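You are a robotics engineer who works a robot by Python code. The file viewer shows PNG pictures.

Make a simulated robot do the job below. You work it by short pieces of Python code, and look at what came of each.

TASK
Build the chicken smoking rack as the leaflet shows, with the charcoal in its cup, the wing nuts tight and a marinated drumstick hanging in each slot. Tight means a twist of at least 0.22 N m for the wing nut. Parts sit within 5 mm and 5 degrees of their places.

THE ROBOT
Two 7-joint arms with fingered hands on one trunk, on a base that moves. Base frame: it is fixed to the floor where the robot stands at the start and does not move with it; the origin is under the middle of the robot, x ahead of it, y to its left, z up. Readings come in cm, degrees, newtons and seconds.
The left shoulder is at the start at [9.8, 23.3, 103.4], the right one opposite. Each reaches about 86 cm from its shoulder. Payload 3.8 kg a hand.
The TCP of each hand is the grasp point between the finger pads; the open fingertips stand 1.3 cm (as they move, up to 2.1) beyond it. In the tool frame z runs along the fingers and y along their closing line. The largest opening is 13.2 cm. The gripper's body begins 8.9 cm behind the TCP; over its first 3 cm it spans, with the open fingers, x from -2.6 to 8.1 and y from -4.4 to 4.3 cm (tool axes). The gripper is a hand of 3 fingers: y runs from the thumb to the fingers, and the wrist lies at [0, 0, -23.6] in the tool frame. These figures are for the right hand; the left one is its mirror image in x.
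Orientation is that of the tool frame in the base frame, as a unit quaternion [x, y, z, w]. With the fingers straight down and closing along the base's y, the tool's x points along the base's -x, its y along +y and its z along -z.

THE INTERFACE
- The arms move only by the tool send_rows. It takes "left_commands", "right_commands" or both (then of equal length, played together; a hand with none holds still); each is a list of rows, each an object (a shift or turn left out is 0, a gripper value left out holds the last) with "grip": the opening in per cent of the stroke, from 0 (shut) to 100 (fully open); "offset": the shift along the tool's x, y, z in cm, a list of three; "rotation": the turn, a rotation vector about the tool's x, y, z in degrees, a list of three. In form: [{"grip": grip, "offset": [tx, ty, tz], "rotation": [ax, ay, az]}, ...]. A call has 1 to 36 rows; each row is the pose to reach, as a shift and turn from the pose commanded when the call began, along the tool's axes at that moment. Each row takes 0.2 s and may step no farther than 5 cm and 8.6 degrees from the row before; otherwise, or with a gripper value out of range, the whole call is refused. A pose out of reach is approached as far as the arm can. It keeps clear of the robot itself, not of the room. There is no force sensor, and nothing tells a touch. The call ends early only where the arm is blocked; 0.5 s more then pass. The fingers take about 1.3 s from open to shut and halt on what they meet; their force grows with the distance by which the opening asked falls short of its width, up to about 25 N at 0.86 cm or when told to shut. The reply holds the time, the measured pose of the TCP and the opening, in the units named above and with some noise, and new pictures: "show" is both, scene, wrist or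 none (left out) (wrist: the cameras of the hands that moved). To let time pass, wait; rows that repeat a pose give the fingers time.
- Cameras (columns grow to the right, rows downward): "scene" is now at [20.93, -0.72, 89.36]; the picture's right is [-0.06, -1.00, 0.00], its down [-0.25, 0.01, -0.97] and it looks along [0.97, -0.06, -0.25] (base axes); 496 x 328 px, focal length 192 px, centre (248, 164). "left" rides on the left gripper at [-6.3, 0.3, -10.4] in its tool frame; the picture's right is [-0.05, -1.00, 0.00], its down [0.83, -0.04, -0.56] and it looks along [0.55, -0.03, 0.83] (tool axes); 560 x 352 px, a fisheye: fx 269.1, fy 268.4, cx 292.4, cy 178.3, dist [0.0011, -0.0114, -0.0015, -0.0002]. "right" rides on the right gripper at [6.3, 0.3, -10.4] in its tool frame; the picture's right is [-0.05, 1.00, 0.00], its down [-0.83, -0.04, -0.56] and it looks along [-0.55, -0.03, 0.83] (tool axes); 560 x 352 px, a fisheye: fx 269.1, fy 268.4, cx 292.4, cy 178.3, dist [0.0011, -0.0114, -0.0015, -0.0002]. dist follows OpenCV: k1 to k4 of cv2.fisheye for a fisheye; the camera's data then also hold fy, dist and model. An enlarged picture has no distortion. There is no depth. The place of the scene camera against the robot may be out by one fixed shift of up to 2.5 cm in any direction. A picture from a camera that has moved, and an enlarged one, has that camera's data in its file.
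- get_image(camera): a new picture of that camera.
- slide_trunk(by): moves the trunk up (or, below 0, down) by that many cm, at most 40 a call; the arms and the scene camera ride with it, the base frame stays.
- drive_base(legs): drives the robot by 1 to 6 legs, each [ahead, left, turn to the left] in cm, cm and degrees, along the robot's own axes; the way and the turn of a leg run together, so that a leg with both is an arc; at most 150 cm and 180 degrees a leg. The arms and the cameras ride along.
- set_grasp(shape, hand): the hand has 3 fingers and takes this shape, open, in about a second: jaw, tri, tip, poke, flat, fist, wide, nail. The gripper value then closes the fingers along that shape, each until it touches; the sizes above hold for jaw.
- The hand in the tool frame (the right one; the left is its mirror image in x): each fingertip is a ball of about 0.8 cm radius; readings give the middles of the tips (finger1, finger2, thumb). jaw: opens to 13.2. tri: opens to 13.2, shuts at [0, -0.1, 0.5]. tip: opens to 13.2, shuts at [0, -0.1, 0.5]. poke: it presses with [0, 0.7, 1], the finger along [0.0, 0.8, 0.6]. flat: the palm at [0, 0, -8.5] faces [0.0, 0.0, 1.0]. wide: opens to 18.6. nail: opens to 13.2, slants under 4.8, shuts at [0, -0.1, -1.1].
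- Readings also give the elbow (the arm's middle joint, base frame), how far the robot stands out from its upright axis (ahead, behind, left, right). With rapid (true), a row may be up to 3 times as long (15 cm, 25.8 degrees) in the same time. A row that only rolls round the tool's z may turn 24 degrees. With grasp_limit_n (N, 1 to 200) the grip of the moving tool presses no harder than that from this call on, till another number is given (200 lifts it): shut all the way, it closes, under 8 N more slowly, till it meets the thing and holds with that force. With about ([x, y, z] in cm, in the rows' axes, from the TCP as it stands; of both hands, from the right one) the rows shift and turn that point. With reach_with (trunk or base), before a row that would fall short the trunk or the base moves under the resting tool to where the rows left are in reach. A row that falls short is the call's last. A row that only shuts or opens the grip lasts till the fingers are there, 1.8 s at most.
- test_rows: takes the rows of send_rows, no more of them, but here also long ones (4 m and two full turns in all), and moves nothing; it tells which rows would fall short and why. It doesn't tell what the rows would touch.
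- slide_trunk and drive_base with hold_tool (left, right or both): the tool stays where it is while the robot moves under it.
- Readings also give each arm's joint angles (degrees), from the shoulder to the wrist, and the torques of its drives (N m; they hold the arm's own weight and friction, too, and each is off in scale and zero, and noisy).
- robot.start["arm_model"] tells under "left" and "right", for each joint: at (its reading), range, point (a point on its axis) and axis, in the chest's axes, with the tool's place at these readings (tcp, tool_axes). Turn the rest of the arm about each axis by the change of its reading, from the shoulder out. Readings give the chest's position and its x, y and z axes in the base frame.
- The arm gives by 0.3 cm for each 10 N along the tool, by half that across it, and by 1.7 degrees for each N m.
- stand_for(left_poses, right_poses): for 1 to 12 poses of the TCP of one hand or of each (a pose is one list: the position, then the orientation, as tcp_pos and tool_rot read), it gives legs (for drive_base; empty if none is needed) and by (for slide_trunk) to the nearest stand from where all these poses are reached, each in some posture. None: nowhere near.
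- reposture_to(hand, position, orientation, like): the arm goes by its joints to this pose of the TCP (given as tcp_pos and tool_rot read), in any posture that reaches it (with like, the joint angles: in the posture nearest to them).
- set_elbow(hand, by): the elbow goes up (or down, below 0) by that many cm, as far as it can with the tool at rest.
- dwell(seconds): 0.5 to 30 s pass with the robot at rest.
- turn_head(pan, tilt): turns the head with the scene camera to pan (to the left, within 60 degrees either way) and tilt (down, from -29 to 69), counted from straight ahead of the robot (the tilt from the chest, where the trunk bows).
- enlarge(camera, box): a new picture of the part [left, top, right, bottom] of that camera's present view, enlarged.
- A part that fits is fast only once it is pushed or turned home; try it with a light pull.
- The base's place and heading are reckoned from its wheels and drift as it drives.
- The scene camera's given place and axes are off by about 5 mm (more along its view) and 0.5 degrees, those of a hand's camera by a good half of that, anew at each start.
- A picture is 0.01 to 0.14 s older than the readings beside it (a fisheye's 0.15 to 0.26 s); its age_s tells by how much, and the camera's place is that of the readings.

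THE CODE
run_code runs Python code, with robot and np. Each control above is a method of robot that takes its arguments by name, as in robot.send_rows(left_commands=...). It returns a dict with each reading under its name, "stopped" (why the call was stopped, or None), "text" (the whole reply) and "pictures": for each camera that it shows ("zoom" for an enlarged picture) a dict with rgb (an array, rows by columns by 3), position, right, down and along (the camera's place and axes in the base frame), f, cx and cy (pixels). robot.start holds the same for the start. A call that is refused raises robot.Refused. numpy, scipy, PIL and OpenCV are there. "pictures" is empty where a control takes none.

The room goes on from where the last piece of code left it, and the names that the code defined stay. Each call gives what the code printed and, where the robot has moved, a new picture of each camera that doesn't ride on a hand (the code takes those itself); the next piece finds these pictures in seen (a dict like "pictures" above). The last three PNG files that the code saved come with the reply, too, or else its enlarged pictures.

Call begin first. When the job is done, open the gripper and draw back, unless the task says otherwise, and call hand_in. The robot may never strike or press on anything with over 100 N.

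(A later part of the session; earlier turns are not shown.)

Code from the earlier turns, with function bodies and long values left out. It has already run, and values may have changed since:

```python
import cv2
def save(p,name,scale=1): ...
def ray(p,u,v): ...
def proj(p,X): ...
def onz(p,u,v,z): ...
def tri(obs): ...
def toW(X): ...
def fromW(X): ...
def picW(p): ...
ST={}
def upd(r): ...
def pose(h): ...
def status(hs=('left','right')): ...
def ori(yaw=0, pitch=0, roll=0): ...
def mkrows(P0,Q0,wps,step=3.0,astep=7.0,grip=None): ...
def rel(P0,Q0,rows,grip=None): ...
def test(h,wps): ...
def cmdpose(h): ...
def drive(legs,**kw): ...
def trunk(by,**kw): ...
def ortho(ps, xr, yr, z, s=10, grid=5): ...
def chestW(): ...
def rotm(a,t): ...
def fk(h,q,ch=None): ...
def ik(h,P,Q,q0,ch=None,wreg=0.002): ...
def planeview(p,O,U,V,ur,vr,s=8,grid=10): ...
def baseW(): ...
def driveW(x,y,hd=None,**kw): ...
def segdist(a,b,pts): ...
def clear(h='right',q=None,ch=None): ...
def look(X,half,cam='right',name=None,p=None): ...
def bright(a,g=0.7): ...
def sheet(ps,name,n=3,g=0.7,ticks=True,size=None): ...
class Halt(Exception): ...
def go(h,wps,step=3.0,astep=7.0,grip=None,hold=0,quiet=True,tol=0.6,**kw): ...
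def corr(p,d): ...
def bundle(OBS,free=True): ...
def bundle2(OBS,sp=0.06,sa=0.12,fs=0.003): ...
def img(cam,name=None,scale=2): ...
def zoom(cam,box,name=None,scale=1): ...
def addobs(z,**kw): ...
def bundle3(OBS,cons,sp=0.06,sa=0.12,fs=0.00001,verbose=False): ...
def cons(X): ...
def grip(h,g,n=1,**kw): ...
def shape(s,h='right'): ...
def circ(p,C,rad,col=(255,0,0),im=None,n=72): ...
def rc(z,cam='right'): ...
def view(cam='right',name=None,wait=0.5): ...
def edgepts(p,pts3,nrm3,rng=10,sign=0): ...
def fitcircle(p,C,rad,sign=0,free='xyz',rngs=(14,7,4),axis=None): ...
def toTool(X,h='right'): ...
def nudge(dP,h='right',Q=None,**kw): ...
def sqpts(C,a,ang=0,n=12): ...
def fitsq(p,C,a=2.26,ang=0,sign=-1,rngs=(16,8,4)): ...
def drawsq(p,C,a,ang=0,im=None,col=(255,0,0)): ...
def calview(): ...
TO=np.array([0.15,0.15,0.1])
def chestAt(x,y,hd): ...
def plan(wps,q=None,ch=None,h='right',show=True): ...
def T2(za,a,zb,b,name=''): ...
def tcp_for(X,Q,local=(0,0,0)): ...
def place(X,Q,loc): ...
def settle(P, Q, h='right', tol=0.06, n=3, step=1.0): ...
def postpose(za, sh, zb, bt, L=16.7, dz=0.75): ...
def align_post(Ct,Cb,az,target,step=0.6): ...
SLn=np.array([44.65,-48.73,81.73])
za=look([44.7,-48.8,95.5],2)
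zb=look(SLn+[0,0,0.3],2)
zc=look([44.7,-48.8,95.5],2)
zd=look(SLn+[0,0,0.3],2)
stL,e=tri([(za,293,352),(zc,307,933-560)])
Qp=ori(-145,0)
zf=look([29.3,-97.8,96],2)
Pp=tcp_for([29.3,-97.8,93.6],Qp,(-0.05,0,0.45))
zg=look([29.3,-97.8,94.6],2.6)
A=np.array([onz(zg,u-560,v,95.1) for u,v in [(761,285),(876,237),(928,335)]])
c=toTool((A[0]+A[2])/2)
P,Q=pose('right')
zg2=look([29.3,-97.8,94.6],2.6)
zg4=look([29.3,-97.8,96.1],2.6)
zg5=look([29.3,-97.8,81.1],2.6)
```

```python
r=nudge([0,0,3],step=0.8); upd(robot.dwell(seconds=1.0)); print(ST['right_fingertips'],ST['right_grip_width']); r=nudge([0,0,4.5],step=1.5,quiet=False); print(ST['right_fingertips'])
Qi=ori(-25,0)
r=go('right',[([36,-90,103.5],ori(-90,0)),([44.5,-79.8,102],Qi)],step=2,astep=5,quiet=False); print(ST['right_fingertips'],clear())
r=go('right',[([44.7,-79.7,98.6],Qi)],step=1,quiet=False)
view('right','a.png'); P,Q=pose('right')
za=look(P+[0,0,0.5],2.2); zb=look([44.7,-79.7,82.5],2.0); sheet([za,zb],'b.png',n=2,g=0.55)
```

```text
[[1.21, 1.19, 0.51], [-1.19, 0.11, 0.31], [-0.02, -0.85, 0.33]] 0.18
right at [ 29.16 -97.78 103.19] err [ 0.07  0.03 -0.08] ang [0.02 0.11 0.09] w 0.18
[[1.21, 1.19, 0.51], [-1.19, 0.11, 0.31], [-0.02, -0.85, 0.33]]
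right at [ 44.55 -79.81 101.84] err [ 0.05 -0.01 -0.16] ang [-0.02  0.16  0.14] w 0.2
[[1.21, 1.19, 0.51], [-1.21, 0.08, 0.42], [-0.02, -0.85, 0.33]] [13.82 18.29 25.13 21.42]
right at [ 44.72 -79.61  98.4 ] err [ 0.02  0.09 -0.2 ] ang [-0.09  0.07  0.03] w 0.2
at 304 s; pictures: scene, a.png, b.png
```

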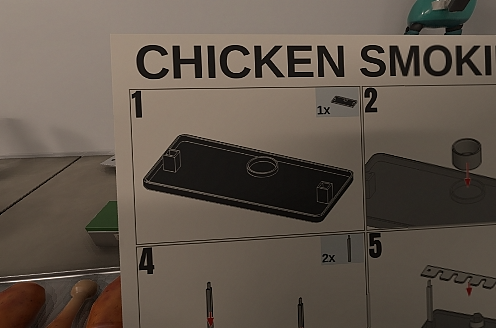

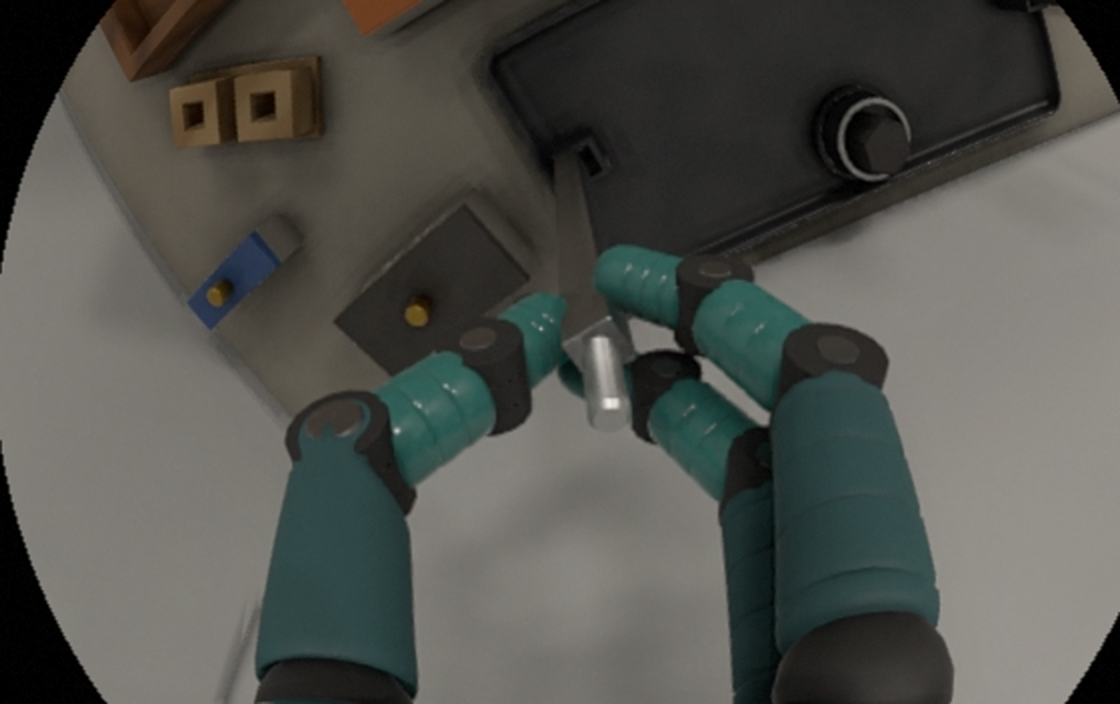

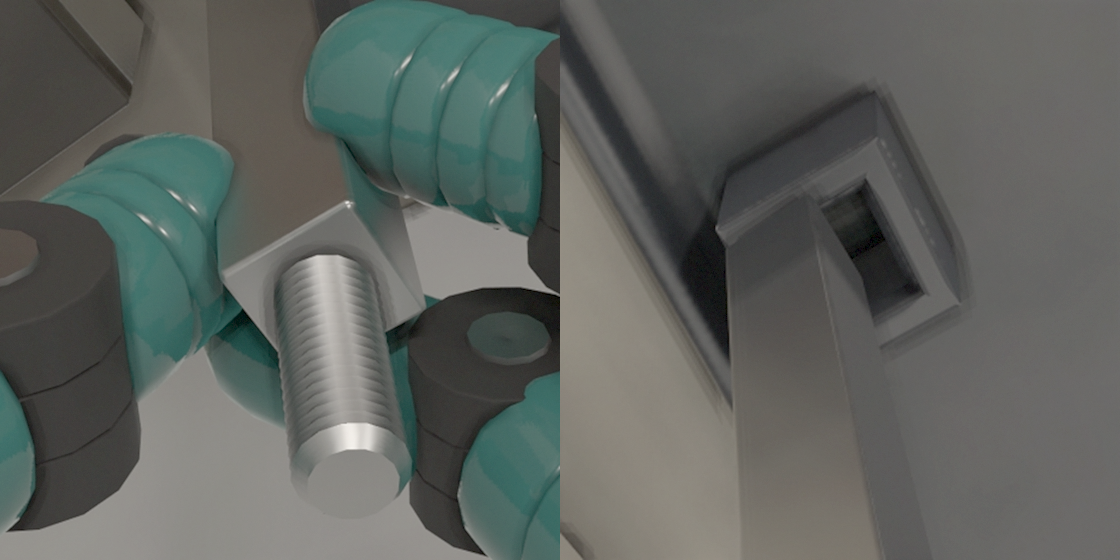

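```python
Ct,Cb=postpose(za,[(220,274),(349,200),(427,306)],zb,[(727,249),(812,192),(863,279)],L=16.2,dz=0.95)
S=np.array([onz(zb,u-560,v,81.73) for u,v in [(716,230),(876,135),(960,302)]]); SRn=(S[0]+S[2])/2; print(SRn,np.degrees(np.arctan2(*(S[1]-S[0])[1::-1])))
tt,tb=align_post(Ct,Cb,-3.0,SRn+[0,0,0.6],step=0.4)
view('right'); P,Q=pose('right'); print(P+Q.apply(tt),P+Q.apply(tb))
za=look(P+[0,0,0.5],2.2); zb=look(SRn+[0,0,0.3],1.6); sheet([za,zb],'b.png',n=2,g=0.55)
```

```text
top [ 44.7  -79.19  99.36] w 1.173 az 95.6 | foot [ 44.12 -79.97  83.16] w 1.193 az 94.0 alt [ 44.09 -79.98  83.16]
[ 44.66 -79.7   81.73] 90.84505503173908
right at [ 44.77 -80.15  97.57] err [ 0.1   0.02 -0.21] ang [0.06 0.24 0.22] w 0.25
[ 44.73 -79.79  98.55] [ 44.69 -79.75  82.32]
at 305 s; pictures: scene, b.png
```

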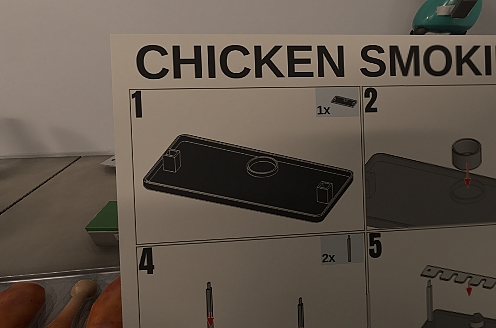

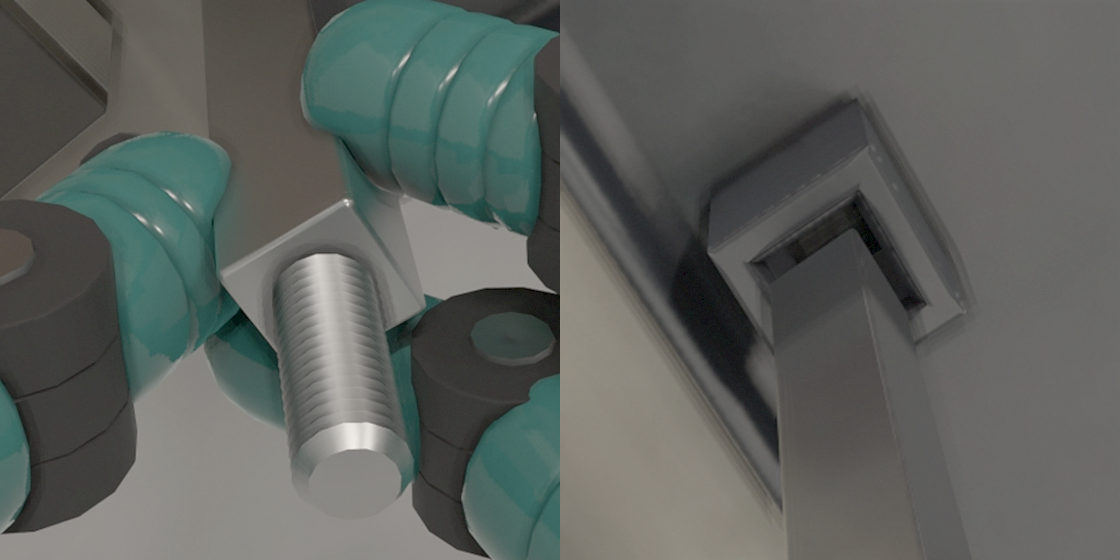

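```python
Ct,Cb=postpose(za,[(219,273),(348,198),(426,305)],zb,[(769,286),(855,228),(908,316)],L=16.2,dz=0.95)
S=np.array([onz(zb,u-560,v,81.73) for u,v in [(708,252),(868,143),(964,312)]]); print((S[0]+S[2])/2)
ims=[]
for dz in (0.5,0.5,0.6):
    nudge([0,0,-dz],step=0.2,hold=1,quiet=False); view(); print(ST['right_joint torques'],ST['right_fingertips'])
    ims.append(look(SRn+[0,0,0.3],1.6))
    if pose('right')[0][2]-cmdpose('right')[0][2]>0.05: break
sheet(ims,'b.png',g=0.55)
```

```text
top [ 44.76 -79.76  98.53] w 1.159 az 91.6 | foot [ 44.71 -79.81  82.33] w 1.207 az 90.7 alt [ 44.7  -79.81  82.33]
[ 44.64 -79.77  81.73]
right at [ 44.68 -80.07  97.03] err [ 0.    0.1  -0.25] ang [0.06 0.24 0.22] w 0.25
[11.34, 8.76, 6.41, -1.75, -0.06, -0.11, -0.04] [[1.15, 1.19, 0.53], [-1.23, 0.17, 0.29], [-0.02, -0.85, 0.33]]
right at [ 44.77 -80.18  96.54] err [ 0.09 -0.01 -0.24] ang [0.06 0.24 0.22] w 0.25
[11.72, 9.11, 6.03, -1.66, -0.02, -0.03, -0.04] [[1.15, 1.19, 0.53], [-1.23, 0.17, 0.29], [-0.02, -0.85, 0.33]]
right at [ 44.68 -80.01  96.04] err [ 0.    0.16 -0.14] ang [0.06 0.24 0.22] w 0.25
[11.32, 9.77, 6.18, -2.0, 0.03, -0.04, 0.02] [[1.15, 1.19, 0.53], [-1.23, 0.17, 0.29], [-0.02, -0.85, 0.33]]
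at 310 s; pictures: scene, b.png
```

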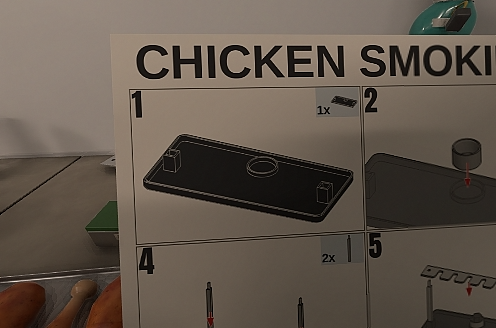

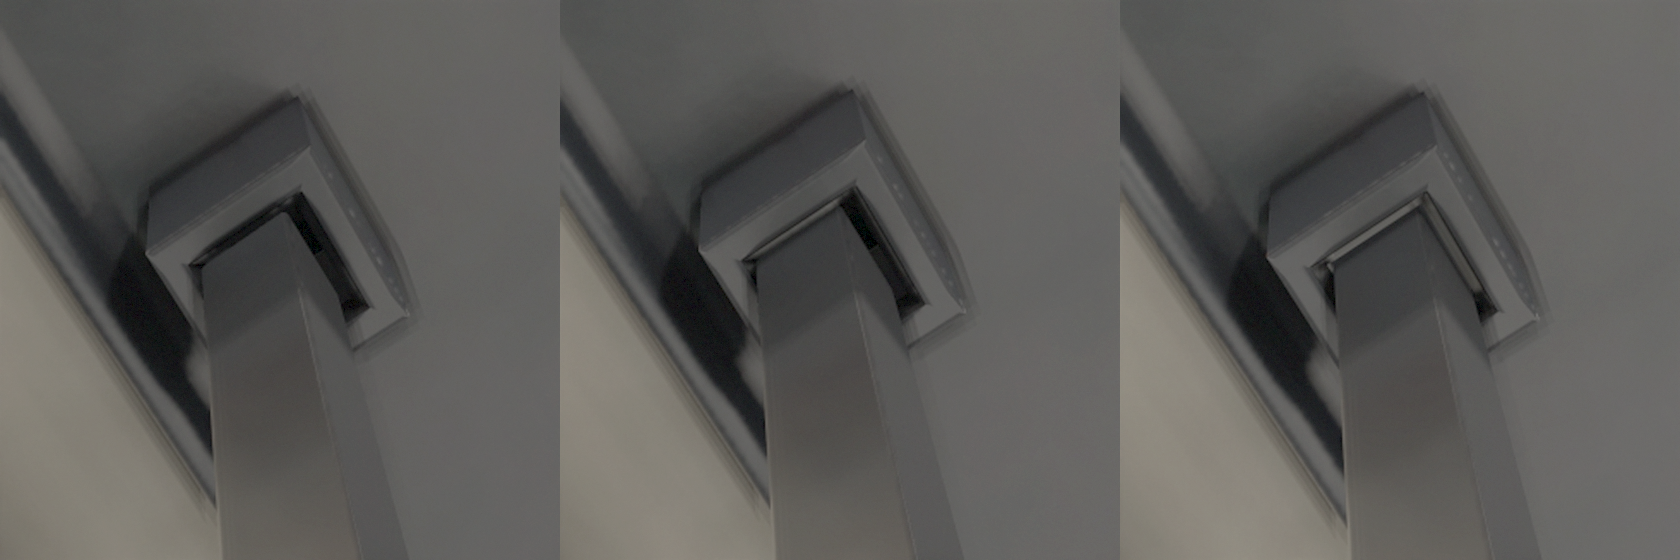

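```python
for dz in (0.8,0.8,0.5,0.3,0.3,0.25,0.25):
    nudge([0,0,-dz],step=0.2,hold=1,quiet=False,tol=1.2); upd(robot.dwell(seconds=0.5)); print(ST['right_joint torques'],ST['right_fingertips'])
    if pose('right')[0][2]-cmdpose('right')[0][2]>0.2: break
seatz=pose('right')[0][2]
if seatz<94.2:
    nudge([0,0,0.35],step=0.2)
    print(grip('right',28))
    nudge([0,0,8.5],step=1.5,quiet=False)
    view('right','a.png'); za=look([44.7,-79.7,95.5],2); zb=look(SRn+[0,0,0.3],2)
    go('right',[([43,-74,103],ori(-80,0))]); view(); zc=look([44.7,-79.7,95.5],2); zd=look(SRn+[0,0,0.3],2)
    sheet([za,zb,zc,zd],'b.png',n=2,g=0.6)
```

```text
right at [ 44.74 -80.1   95.3 ] err [ 0.07  0.07 -0.08] ang [0.06 0.24 0.22] w 0.25
[11.09, 9.42, 5.78, -1.51, 0.02, 0.05, 0.04] [[1.15, 1.19, 0.53], [-1.23, 0.17, 0.29], [-0.02, -0.85, 0.33]]
right at [ 44.81 -80.15  94.29] err [ 0.13  0.02 -0.29] ang [0.06 0.24 0.22] w 0.25
[11.27, 9.5, 5.98, -1.63, 0.01, -0.01, -0.02] [[1.15, 1.19, 0.53], [-1.23, 0.17, 0.29], [-0.02, -0.85, 0.33]]
right at [ 44.68 -80.09  93.82] err [ 0.01  0.07 -0.26] ang [0.06 0.24 0.22] w 0.25
[10.57, 9.55, 5.99, -1.43, 0.02, 0.0, -0.05] [[1.15, 1.19, 0.53], [-1.23, 0.17, 0.29], [-0.02, -0.85, 0.33]]
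right at [ 44.63 -80.07  93.77] err [-0.05  0.09 -0.01] ang [0.33 0.02 0.11] w 0.26
[9.37, 8.33, 4.2, -0.68, 0.01, -0.02, -0.01] [[1.2, 1.08, 0.48], [-1.23, 0.17, 0.29], [-0.02, -0.85, 0.33]]
right at [ 44.86 -80.2   93.69] err [ 0.18 -0.03  0.21] ang [ 0.09 -0.08  0.1 ] w 0.29
[7.52, 6.27, 3.14, -0.87, -0.05, -0.08, 0.01] [[1.24, 1.18, 0.38], [-1.2, 0.21, 0.45], [0.02, -0.83, 0.32]]
3.6
right at [ 44.8  -80.17 102.3 ] err [ 0.12 -0.   -0.03] ang [0.17 0.   0.11] w 3.7
at 324 s; pictures: scene, a.png, b.png
```

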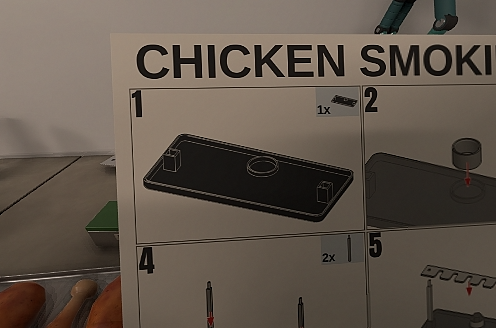

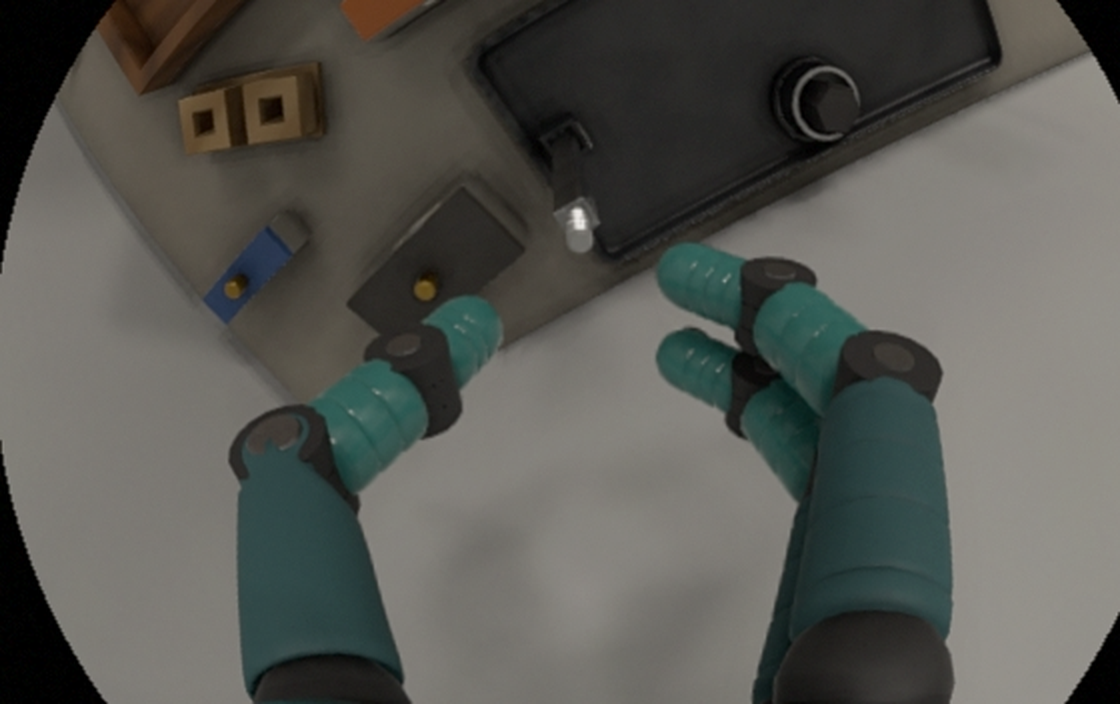

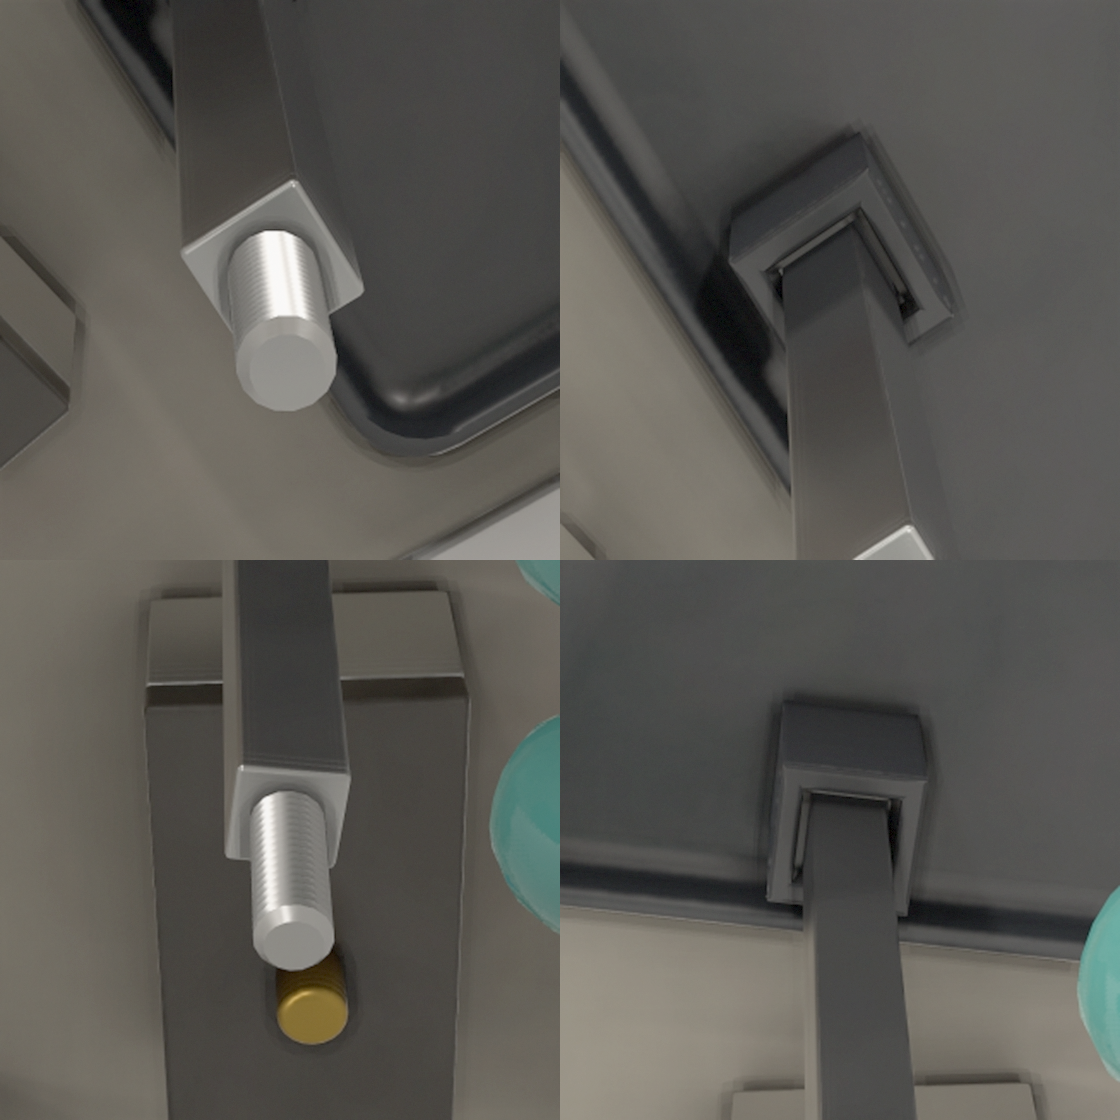

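```python
stR,e=tri([(za,287,371),(zc,294,943-560)]); print(stR,e,stL,np.linalg.norm(stR-stL))
print(tri([(za,294,180),(zc,239,765-560)]),tri([(za,364,290),(zc,351,768-560)]))
ch=chestAt(-19,-20,35)
Qb=ori(-105.7,0)
q0=ik('right',[36,-25,108],ori(-30,0),np.array(ST['right_joint angles']),ch)[0]
plan([([45.9,-26.7,100],Qb),([45.9,-26.7,80],Qb),([45.9,-26.7,90],Qb),([36,-20,101],Qb),([36,-20,101],ori(0,0)),([36,-20,101],ori(90,0))],q=q0,ch=ch)
r=go('right',[([36,-62,108],ori(-50,0)),([35,-54,110],ori(-50,0))],grip=55,quiet=False); print(clear())
r=driveW(-19,-20,35); status()
```

```text
[ 44.78 -79.81  97.12] [0.01, 0.01] [ 44.6  -48.73  97.17] 31.075986692344863
(array([ 44.18, -79.23,  94.9 ]), [0.02, 0.02]) (array([ 45.38, -79.22,  94.76]), [0.01, 0.01])
[ 45.9 -26.7 100. ] q [ 87.  80. -80.  81. 102. -85.  70.] err 0.0 clr [11.1 17.2 20.1 21.9] elbow [ 26.3 -49.2 125.4] wrist [ 45.9 -26.7 123.6]
[ 45.9 -26.7  80. ] q [ 69.  69. -85.  74.  95. -64.  69.] err 0.0 clr [ 5.7 11.3 27.4 32.6] elbow [ 27.6 -46.5 116.5] wrist [ 45.9 -26.7 103.6]
[ 45.9 -26.7  90. ] q [ 77.  76. -82.  81.  98. -74.  71.] err 0.0 clr [ 7.4 12.9 27.4 33.1] elbow [ 27.1 -48.6 121.5] wrist [ 45.9 -26.7 113.6]
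[ 36 -20 101] q [ 90.  79. -78. 102. 101. -85.  93.] err 0.0 clr [ 9.7 15.4 21.2 28.2] elbow [ 26.5 -48.3 126.5] wrist [ 36.  -20.  124.6]
[ 36 -20 101] q [ 87.  78. -74. 102. 100. -87. -13.] err 0.0 clr [11.2 17.4 21.2 18.4] elbow [ 26.6 -48.4 125.5] wrist [ 36.  -20.  124.6]
[ 36 -20 101] q [  84.   78.  -70.  102.   99.  -89. -102.] err 0.0 clr [10.7 16.8 21.2 17. ] elbow [ 26.7 -48.4 124.8] wrist [ 36.  -20.  124.6]
right at [ 35.13 -53.97 109.99] err [ 0.13  0.03 -0.01] ang [-0.15  0.18  0.05] w 7.26
[13.68 18.74 15.71 17.81]
t 329.1 base [-18.59 -20.44] 34.7 chest [-20.04 -21.71 118.21] trunk [-48.0, 0.1]
left [-30.22  30.42 110.09] x [ 0.49 -0.71  0.5 ] y [-0.82 -0.57 -0.  ] z [ 0.29 -0.41 -0.87] w 13.19 jaw
   q [84.2, 136.1, -84.3, 106.4, -39.5, 92.6, -12.0] elbow [-55.45  16.64 131.66] tq [-0.73, 2.33, 5.96, -2.41, 0.2, 0.06, 0.23]
right [ 34.99 -19.89 109.94] x [-0.76  0.65  0.  ] y [ 0.65  0.76 -0.  ] z [-0.  0. -1.] w 7.26 jaw
   q [98.0, 78.5, -71.6, 99.7, 106.9, -97.4, 29.3] elbow [ 26.7 -47.9 129. ] tq [13.02, 3.72, 5.66, -1.26, -0.01, 0.09, -0.02]
at 329 s; pictures: scene
```

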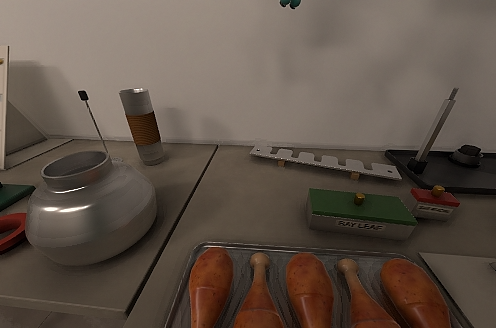

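```python
r=go('right',[([42,-26,100],ori(-15.7,0)),([45,-26.5,92],ori(-15.7,0))],quiet=False); print(clear())
p=view('right','a.png')
BA=np.array([41.75,-41.6,79.85]);BB=np.array([50.1,-11.85,79.85])
zs=[look(BA+(BB-BA)*t,4.5) for t in (0,0.17,0.33,0.5,0.67,0.83,1)]
save(ortho([p]+[z for z in zs if z],(37,57),(-47,-7),79.85,s=40,grid=1),'b.png')
view('scene'); zsn=look([46,-26.7,81.5],6,'scene',name='c.png')
```

```text
right at [ 44.92 -26.37  91.78] err [-0.08  0.13 -0.22] ang [ 0.    0.   -0.02] w 7.24
[ 8.71 14.56 26.57 23.33]
at 332 s; pictures: scene, a.png, b.png, c.png
```

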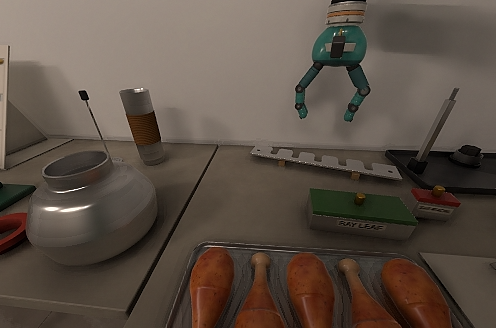

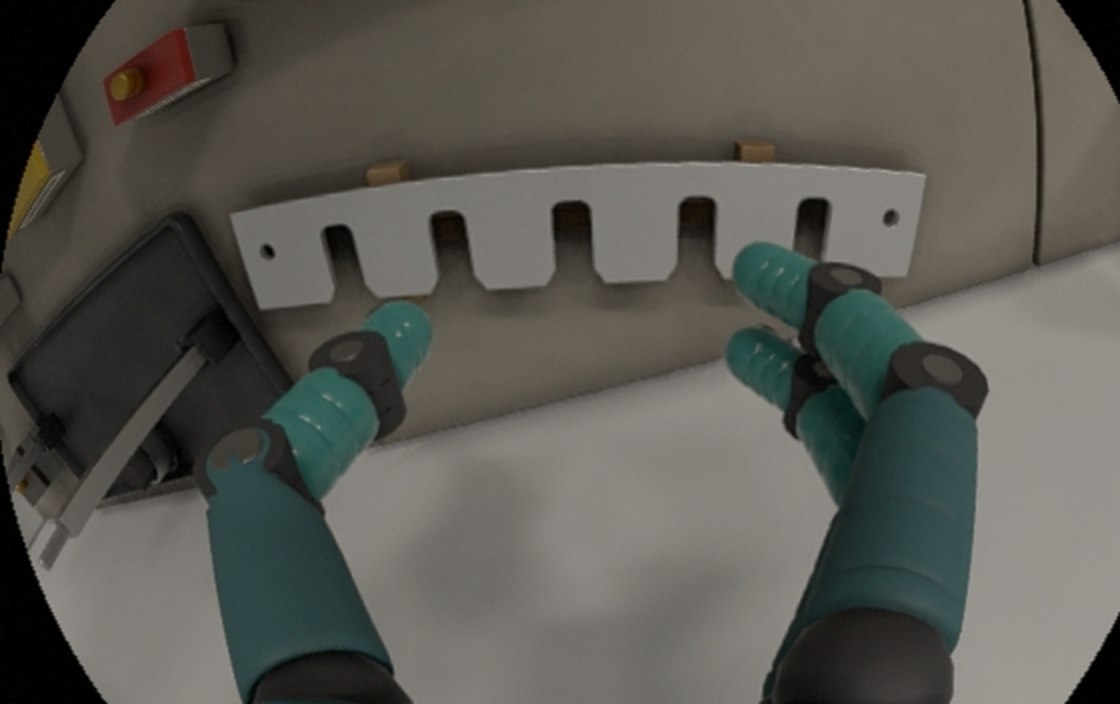

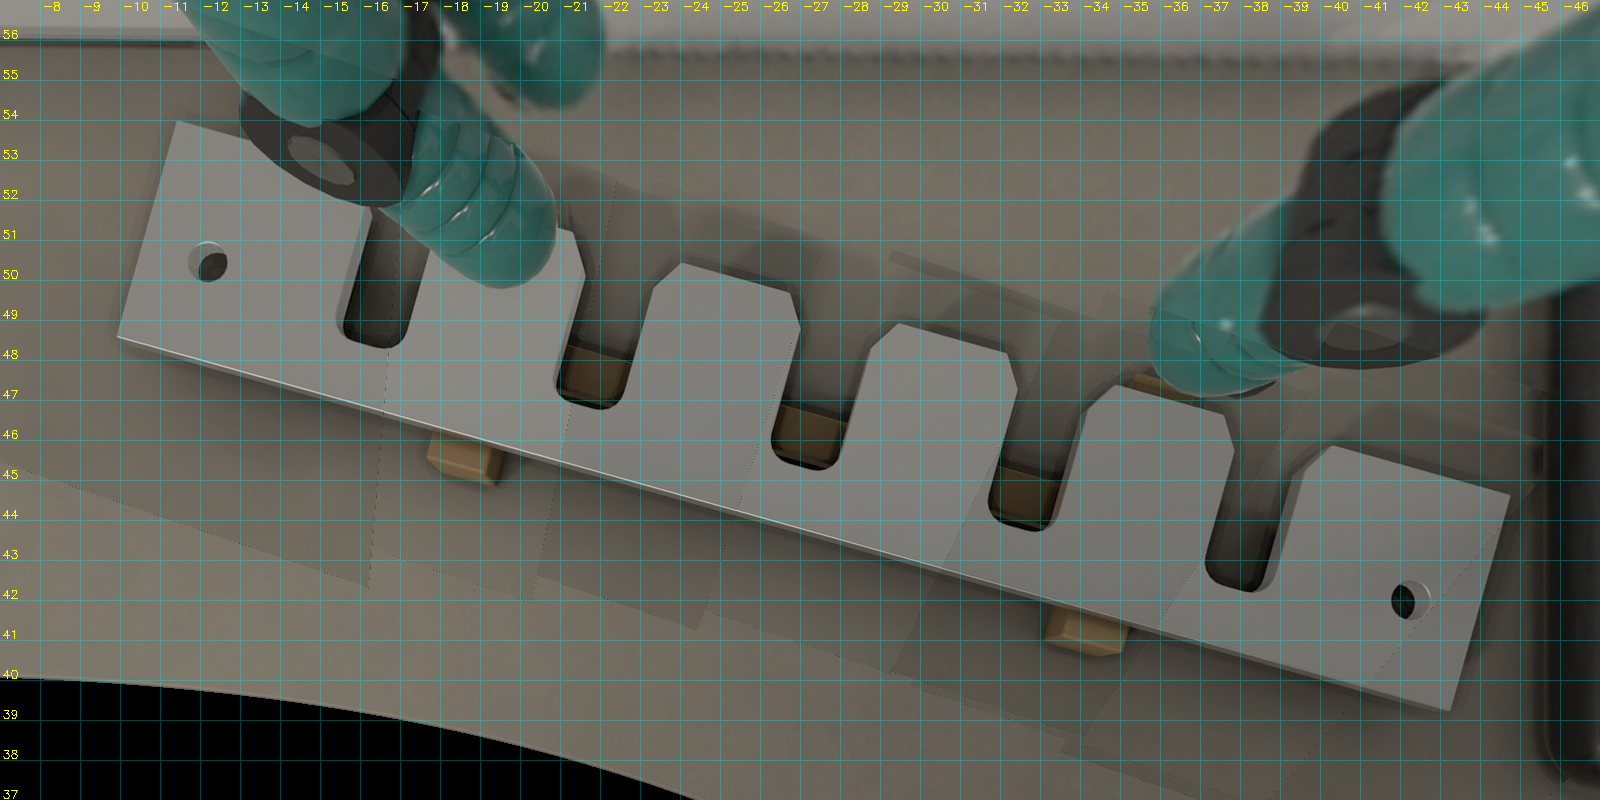

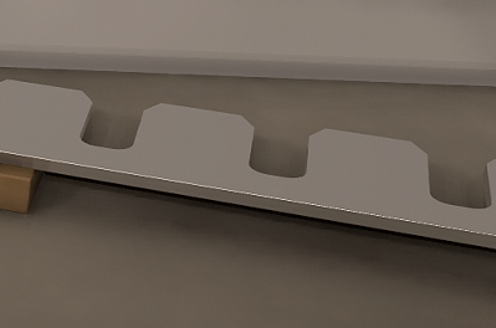

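```python
o=p['position']; sc=31.0/np.hypot(50.45-42.0,42.27-12.2)
BA=o+(np.array([42.0,-42.27,79.85])-o)*sc; BB=o+(np.array([50.45,-12.2,79.85])-o)*sc; BC=(BA+BB)/2
ub=(BB-BA)/np.linalg.norm(BB-BA); nb=np.array([ub[1],-ub[0],0]); print(BA,BB,BC,np.degrees(np.arctan2(nb[1],nb[0])))
Qb=ori(-90+np.degrees(np.arctan2(nb[1],nb[0])),0)
print(grip('right',56),ST['right_fingertips'])
Pb=tcp_for([BC[0],BC[1],79.55],Qb,(-0.08,0,0.5))
r=go('right',[(Pb+[-1,0,11],Qb),(Pb+[0,0,4],Qb)],step=2,quiet=False); print(clear())
p=view('right','a.png')
zs=[look(BA+(BB-BA)*t,4) for t in (0,0.17,0.33,0.5)]
def ortho2(ps,O,U,V,ur,vr,s=40,grid=1,g=0.7):
    out=None
    for p in ps:
        H=int((vr[1]-vr[0])*s);Wd=int((ur[1]-ur[0])*s)
        us=ur[0]+(np.arange(Wd)+.5)/s; vs=vr[1]-(np.arange(H)+.5)/s
        X=np.array(O,float)+us[None,:,None]*np.array(U,float)+vs[:,None,None]*np.array(V,float)
        uv=proj(p,X).astype(np.float32); h,w=p['rgb'].shape[:2]
        m=(uv[...,0]>=0)&(uv[...,0]<w-1)&(uv[...,1]>=0)&(uv[...,1]<h-1)&((X-p['position'])@p['along']>0)
        im=cv2.remap(p['rgb'],uv[...,0]-0.5,uv[...,1]-0.5,cv2.INTER_CUBIC)
        if out is None: out=np.zeros_like(im)
        out[m]=im[m]
    out=bright(out,g); ov=out.copy()
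    if grid:
        for u in np.arange(np.ceil(ur[0]/grid)*grid,ur[1],grid): cv2.line(ov,(int((u-ur[0])*s),0),(int((u-ur[0])*s),H),(0,255,255),1)
        for v in np.arange(np.ceil(vr[0]/grid)*grid,vr[1],grid): cv2.line(ov,(0,int((vr[1]-v)*s)),(Wd,int((vr[1]-v)*s)),(0,255,255),1)
        out=cv2.addWeighted(ov,0.3,out,0.7,0)
        for u in np.arange(np.ceil(ur[0]/grid)*grid,ur[1],grid): cv2.putText(out,f'{u:.4g}',(int((u-ur[0])*s)+2,10),0,0.4,(255,255,0),1)
        for v in np.arange(np.ceil(vr[0]/grid)*grid,vr[1],grid): cv2.putText(out,f'{v:.4g}',(2,int((vr[1]-v)*s)-2),0,0.4,(255,255,0),1)
    return out
save(ortho2([p]+[z for z in zs if z],BC,-ub,nb,(-7,19),(-5,5),s=60),'b.png')
```

```text
[ 41.98 -42.13  80.02] [ 50.36 -12.29  80.02] [ 46.17 -27.21  80.02] -15.695945778555418
7.33 [[1.18, 4.41, 0.47], [-1.17, 4.52, 0.54], [0.03, -4.66, 0.38]]
right at [ 45.95 -26.99  84.09] err [-0.06  0.25 -0.06] ang [-0.05  0.22  0.08] w 7.35
[ 6.71 12.54 27.43 34.57]
at 337 s; pictures: scene, a.png, b.png
```

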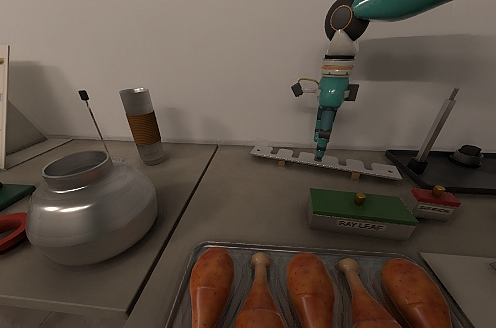

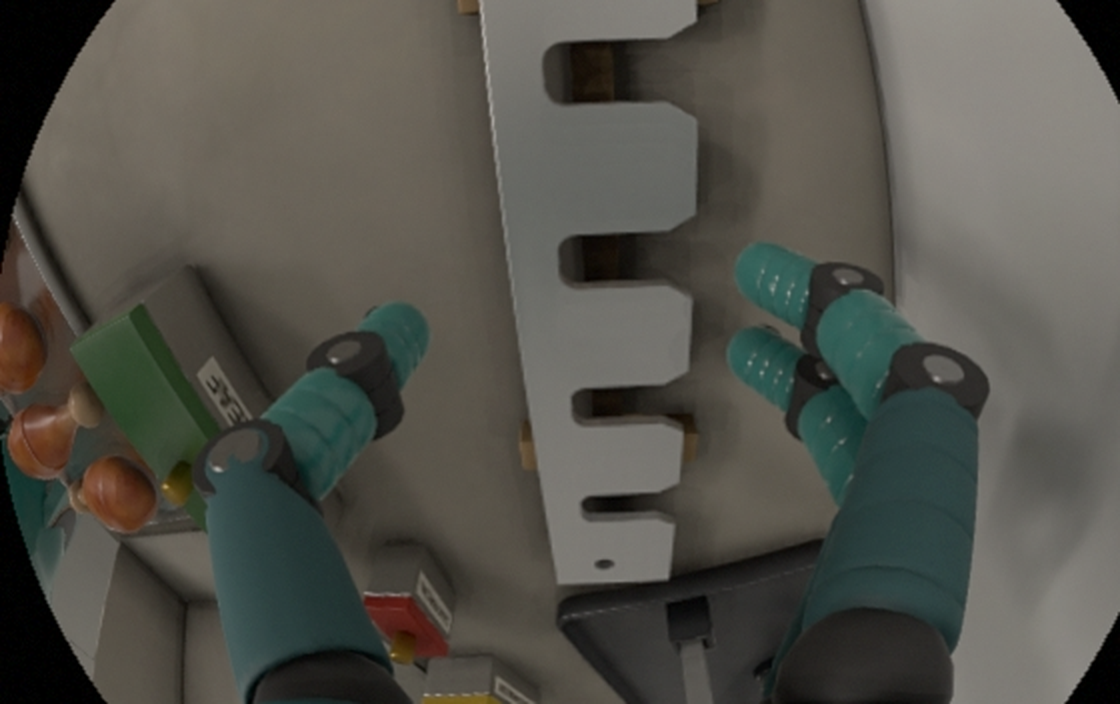

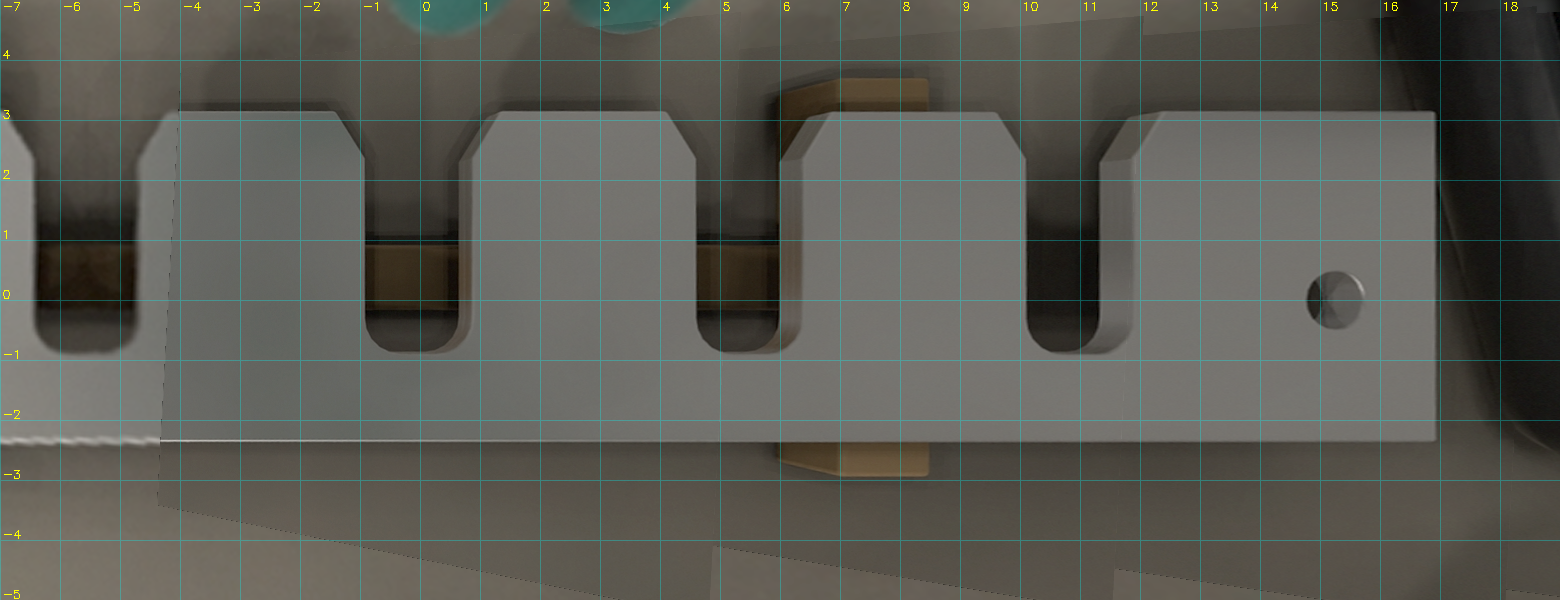

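```python
BC[2]=79.85
Pb=tcp_for(np.array([BC[0],BC[1],79.45])+0.4*nb,Qb,(-0.08,0,0.5))
r=go('right',[(Pb+[0,0,1.5],Qb)],step=1,quiet=False); print(clear())
settle(Pb,Qb,tol=0.08,step=0.5); print(clear())
p=view('right','a.png')
zs=[look(BA+(BB-BA)*t,4) for t in (0,0.17,0.33,0.5)]
save(ortho2([p]+[z for z in zs if z],BC,-ub,nb,(-7,19),(-6,6),s=60),'b.png')
P,Q=pose('right'); print([((P+Q.apply(np.array(t)+TO)-BC)@np.stack([-ub,nb,[0,0,1]],1)).round(2) for t in ST['right_fingertips']])
```

```text
right at [ 46.22 -27.16  81.38] err [-0.17  0.19 -0.17] ang [-0.05  0.22  0.08] w 7.35
[ 5.74 11.64 27.73 35.73]
settled [ 46.37 -27.31  79.97] err [-0.02  0.04 -0.08] ang [-0.05  0.22  0.08]
[ 5.23 11.18 27.91 36.33]
[array([-1.27,  4.92, -0.43]), array([ 1.04,  4.9 , -0.52]), array([-0.14, -4.29, -0.34])]
at 340 s; pictures: scene, a.png, b.png
```

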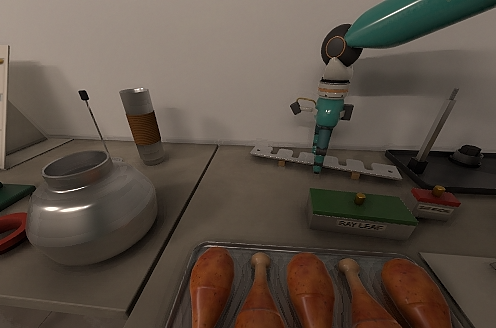

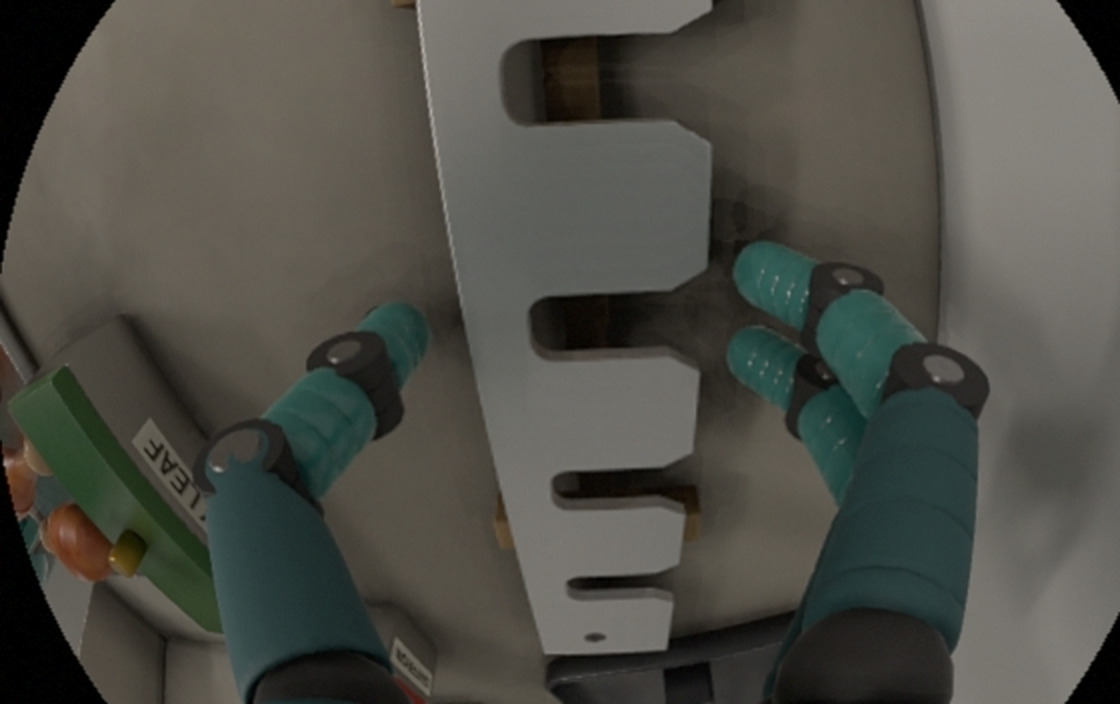

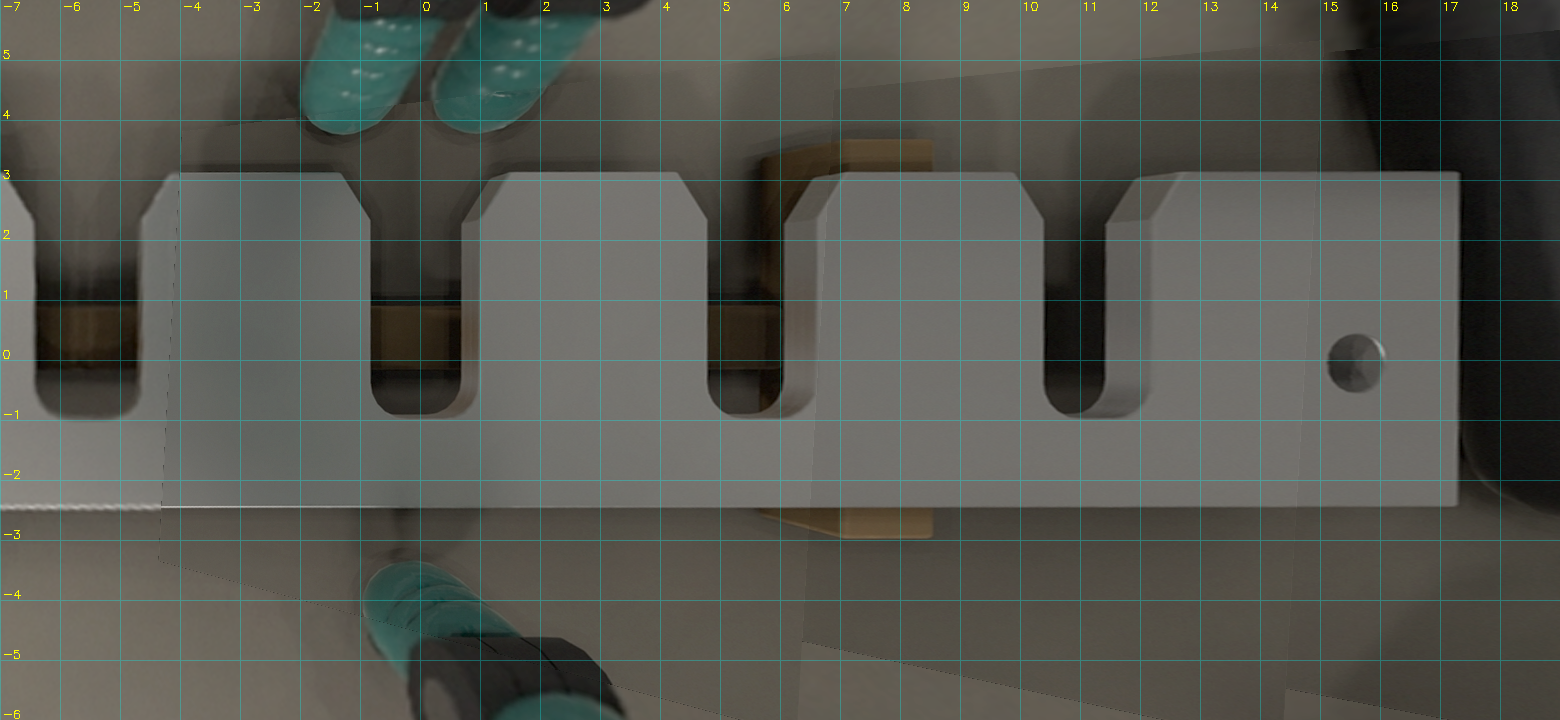

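```python
tq0=np.mean([upd(robot.dwell(seconds=0.5))['right_joint torques'] for _ in range(2)],0)
print(grip('right',0,grasp_limit_n=18),ST['right_fingertips'])
view(); print(ST['right_fingertips'])
nudge([0,0,1.2],step=0.4,quiet=False); upd(robot.dwell(seconds=1.5)); print(ST['right_fingertips'],ST['right_grip_width'],np.array(ST['right_joint torques'])-tq0)
p=view('right','a.png')
view('scene'); look([46,-27,81],20,'scene',name='c.png')
```

```text
4.96 [[1.26, 3.27, 0.54], [-1.2, 3.39, 0.45], [0.0, -3.36, 0.44]]
[[1.26, 3.27, 0.54], [-1.2, 3.39, 0.45], [0.0, -3.36, 0.44]]
right at [ 46.38 -27.44  81.23] err [-0.14  0.02 -0.09] ang [ 0.07  0.25 -0.02] w 4.96
[[1.26, 3.27, 0.54], [-1.2, 3.39, 0.45], [0.0, -3.36, 0.44]] 4.96 [ 0.83  0.26  0.45 -0.33  0.01  0.03  0.01]
at 347 s; pictures: scene, a.png, c.png
```

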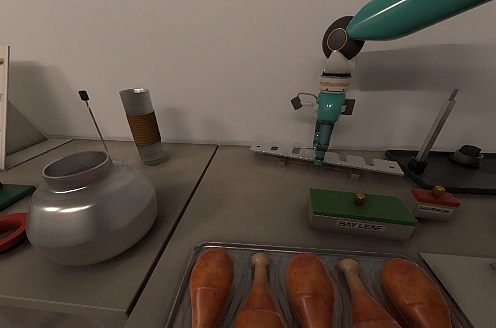

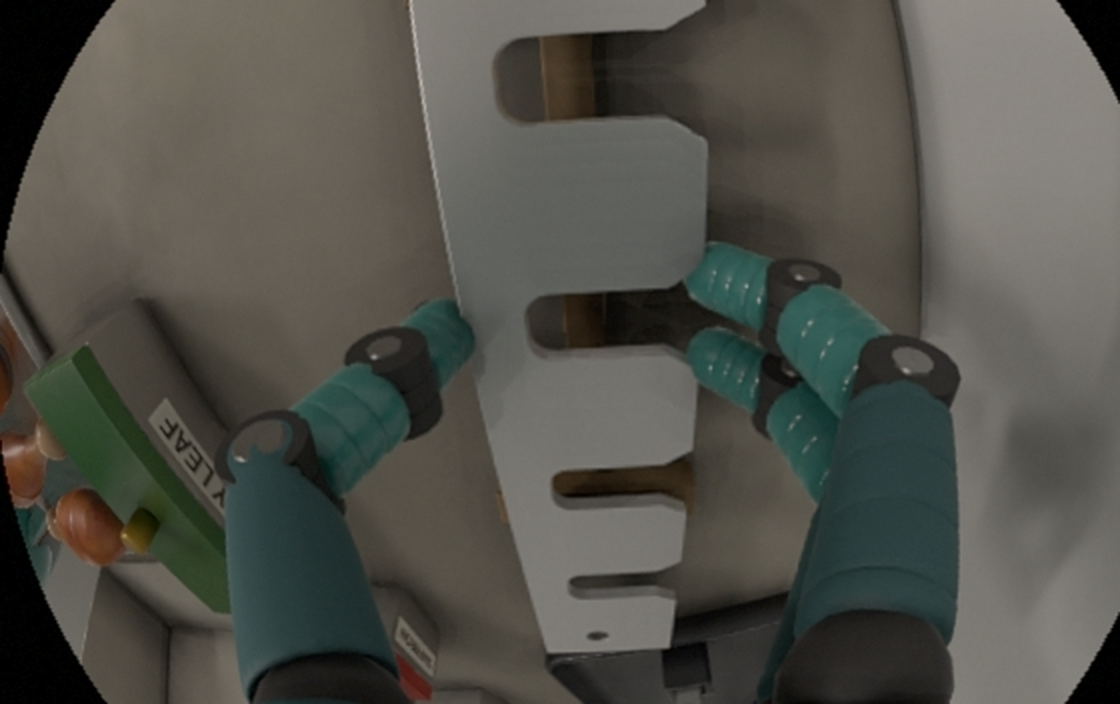

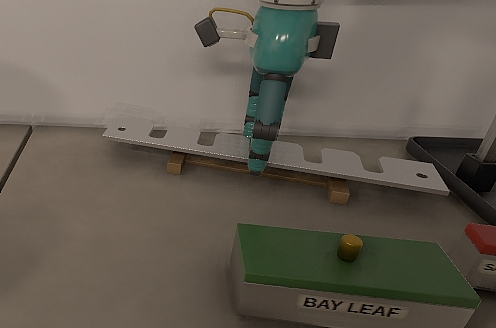

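```python
P0,Q0=cmdpose('right')
r=go('right',[(P0+[-0.3,0.5,5],Q0),(np.array([40,-23,95]),Q0),(np.array([35,-19,101]),Q0)],step=1.5,quiet=False); print(ST['right_fingertips'],clear())
r=go('right',[([35,-19,101],ori(-40,0)),([35,-19,101],ori(20,0)),([35,-19,101],ori(90,0))],astep=4,quiet=False); print(ST['right_fingertips'],clear(),ST['right_joint angles'])
p=view('right','a.png')
view('scene'); look([35,-19,101],20,'scene',name='c.png')
```

```text
right at [ 34.99 -18.79 100.87] err [-0.01  0.21 -0.13] ang [-0.14  0.09  0.08] w 4.88
[[1.23, 3.13, 0.45], [-1.21, 3.48, 0.48], [0.0, -3.36, 0.44]] [11.11 17.98 21.1  28.29]
right at [ 34.83 -18.75 100.88] err [-0.17  0.25 -0.12] ang [0.03 0.25 0.  ] w 4.87
[[1.18, 2.95, 0.54], [-1.21, 3.48, 0.48], [0.0, -3.36, 0.44]] [10.02 16.5  21.05 19.54] [83.6, 75.1, -66.8, 103.0, 97.9, -90.8, -98.4]
at 362 s; pictures: scene, a.png, c.png
```

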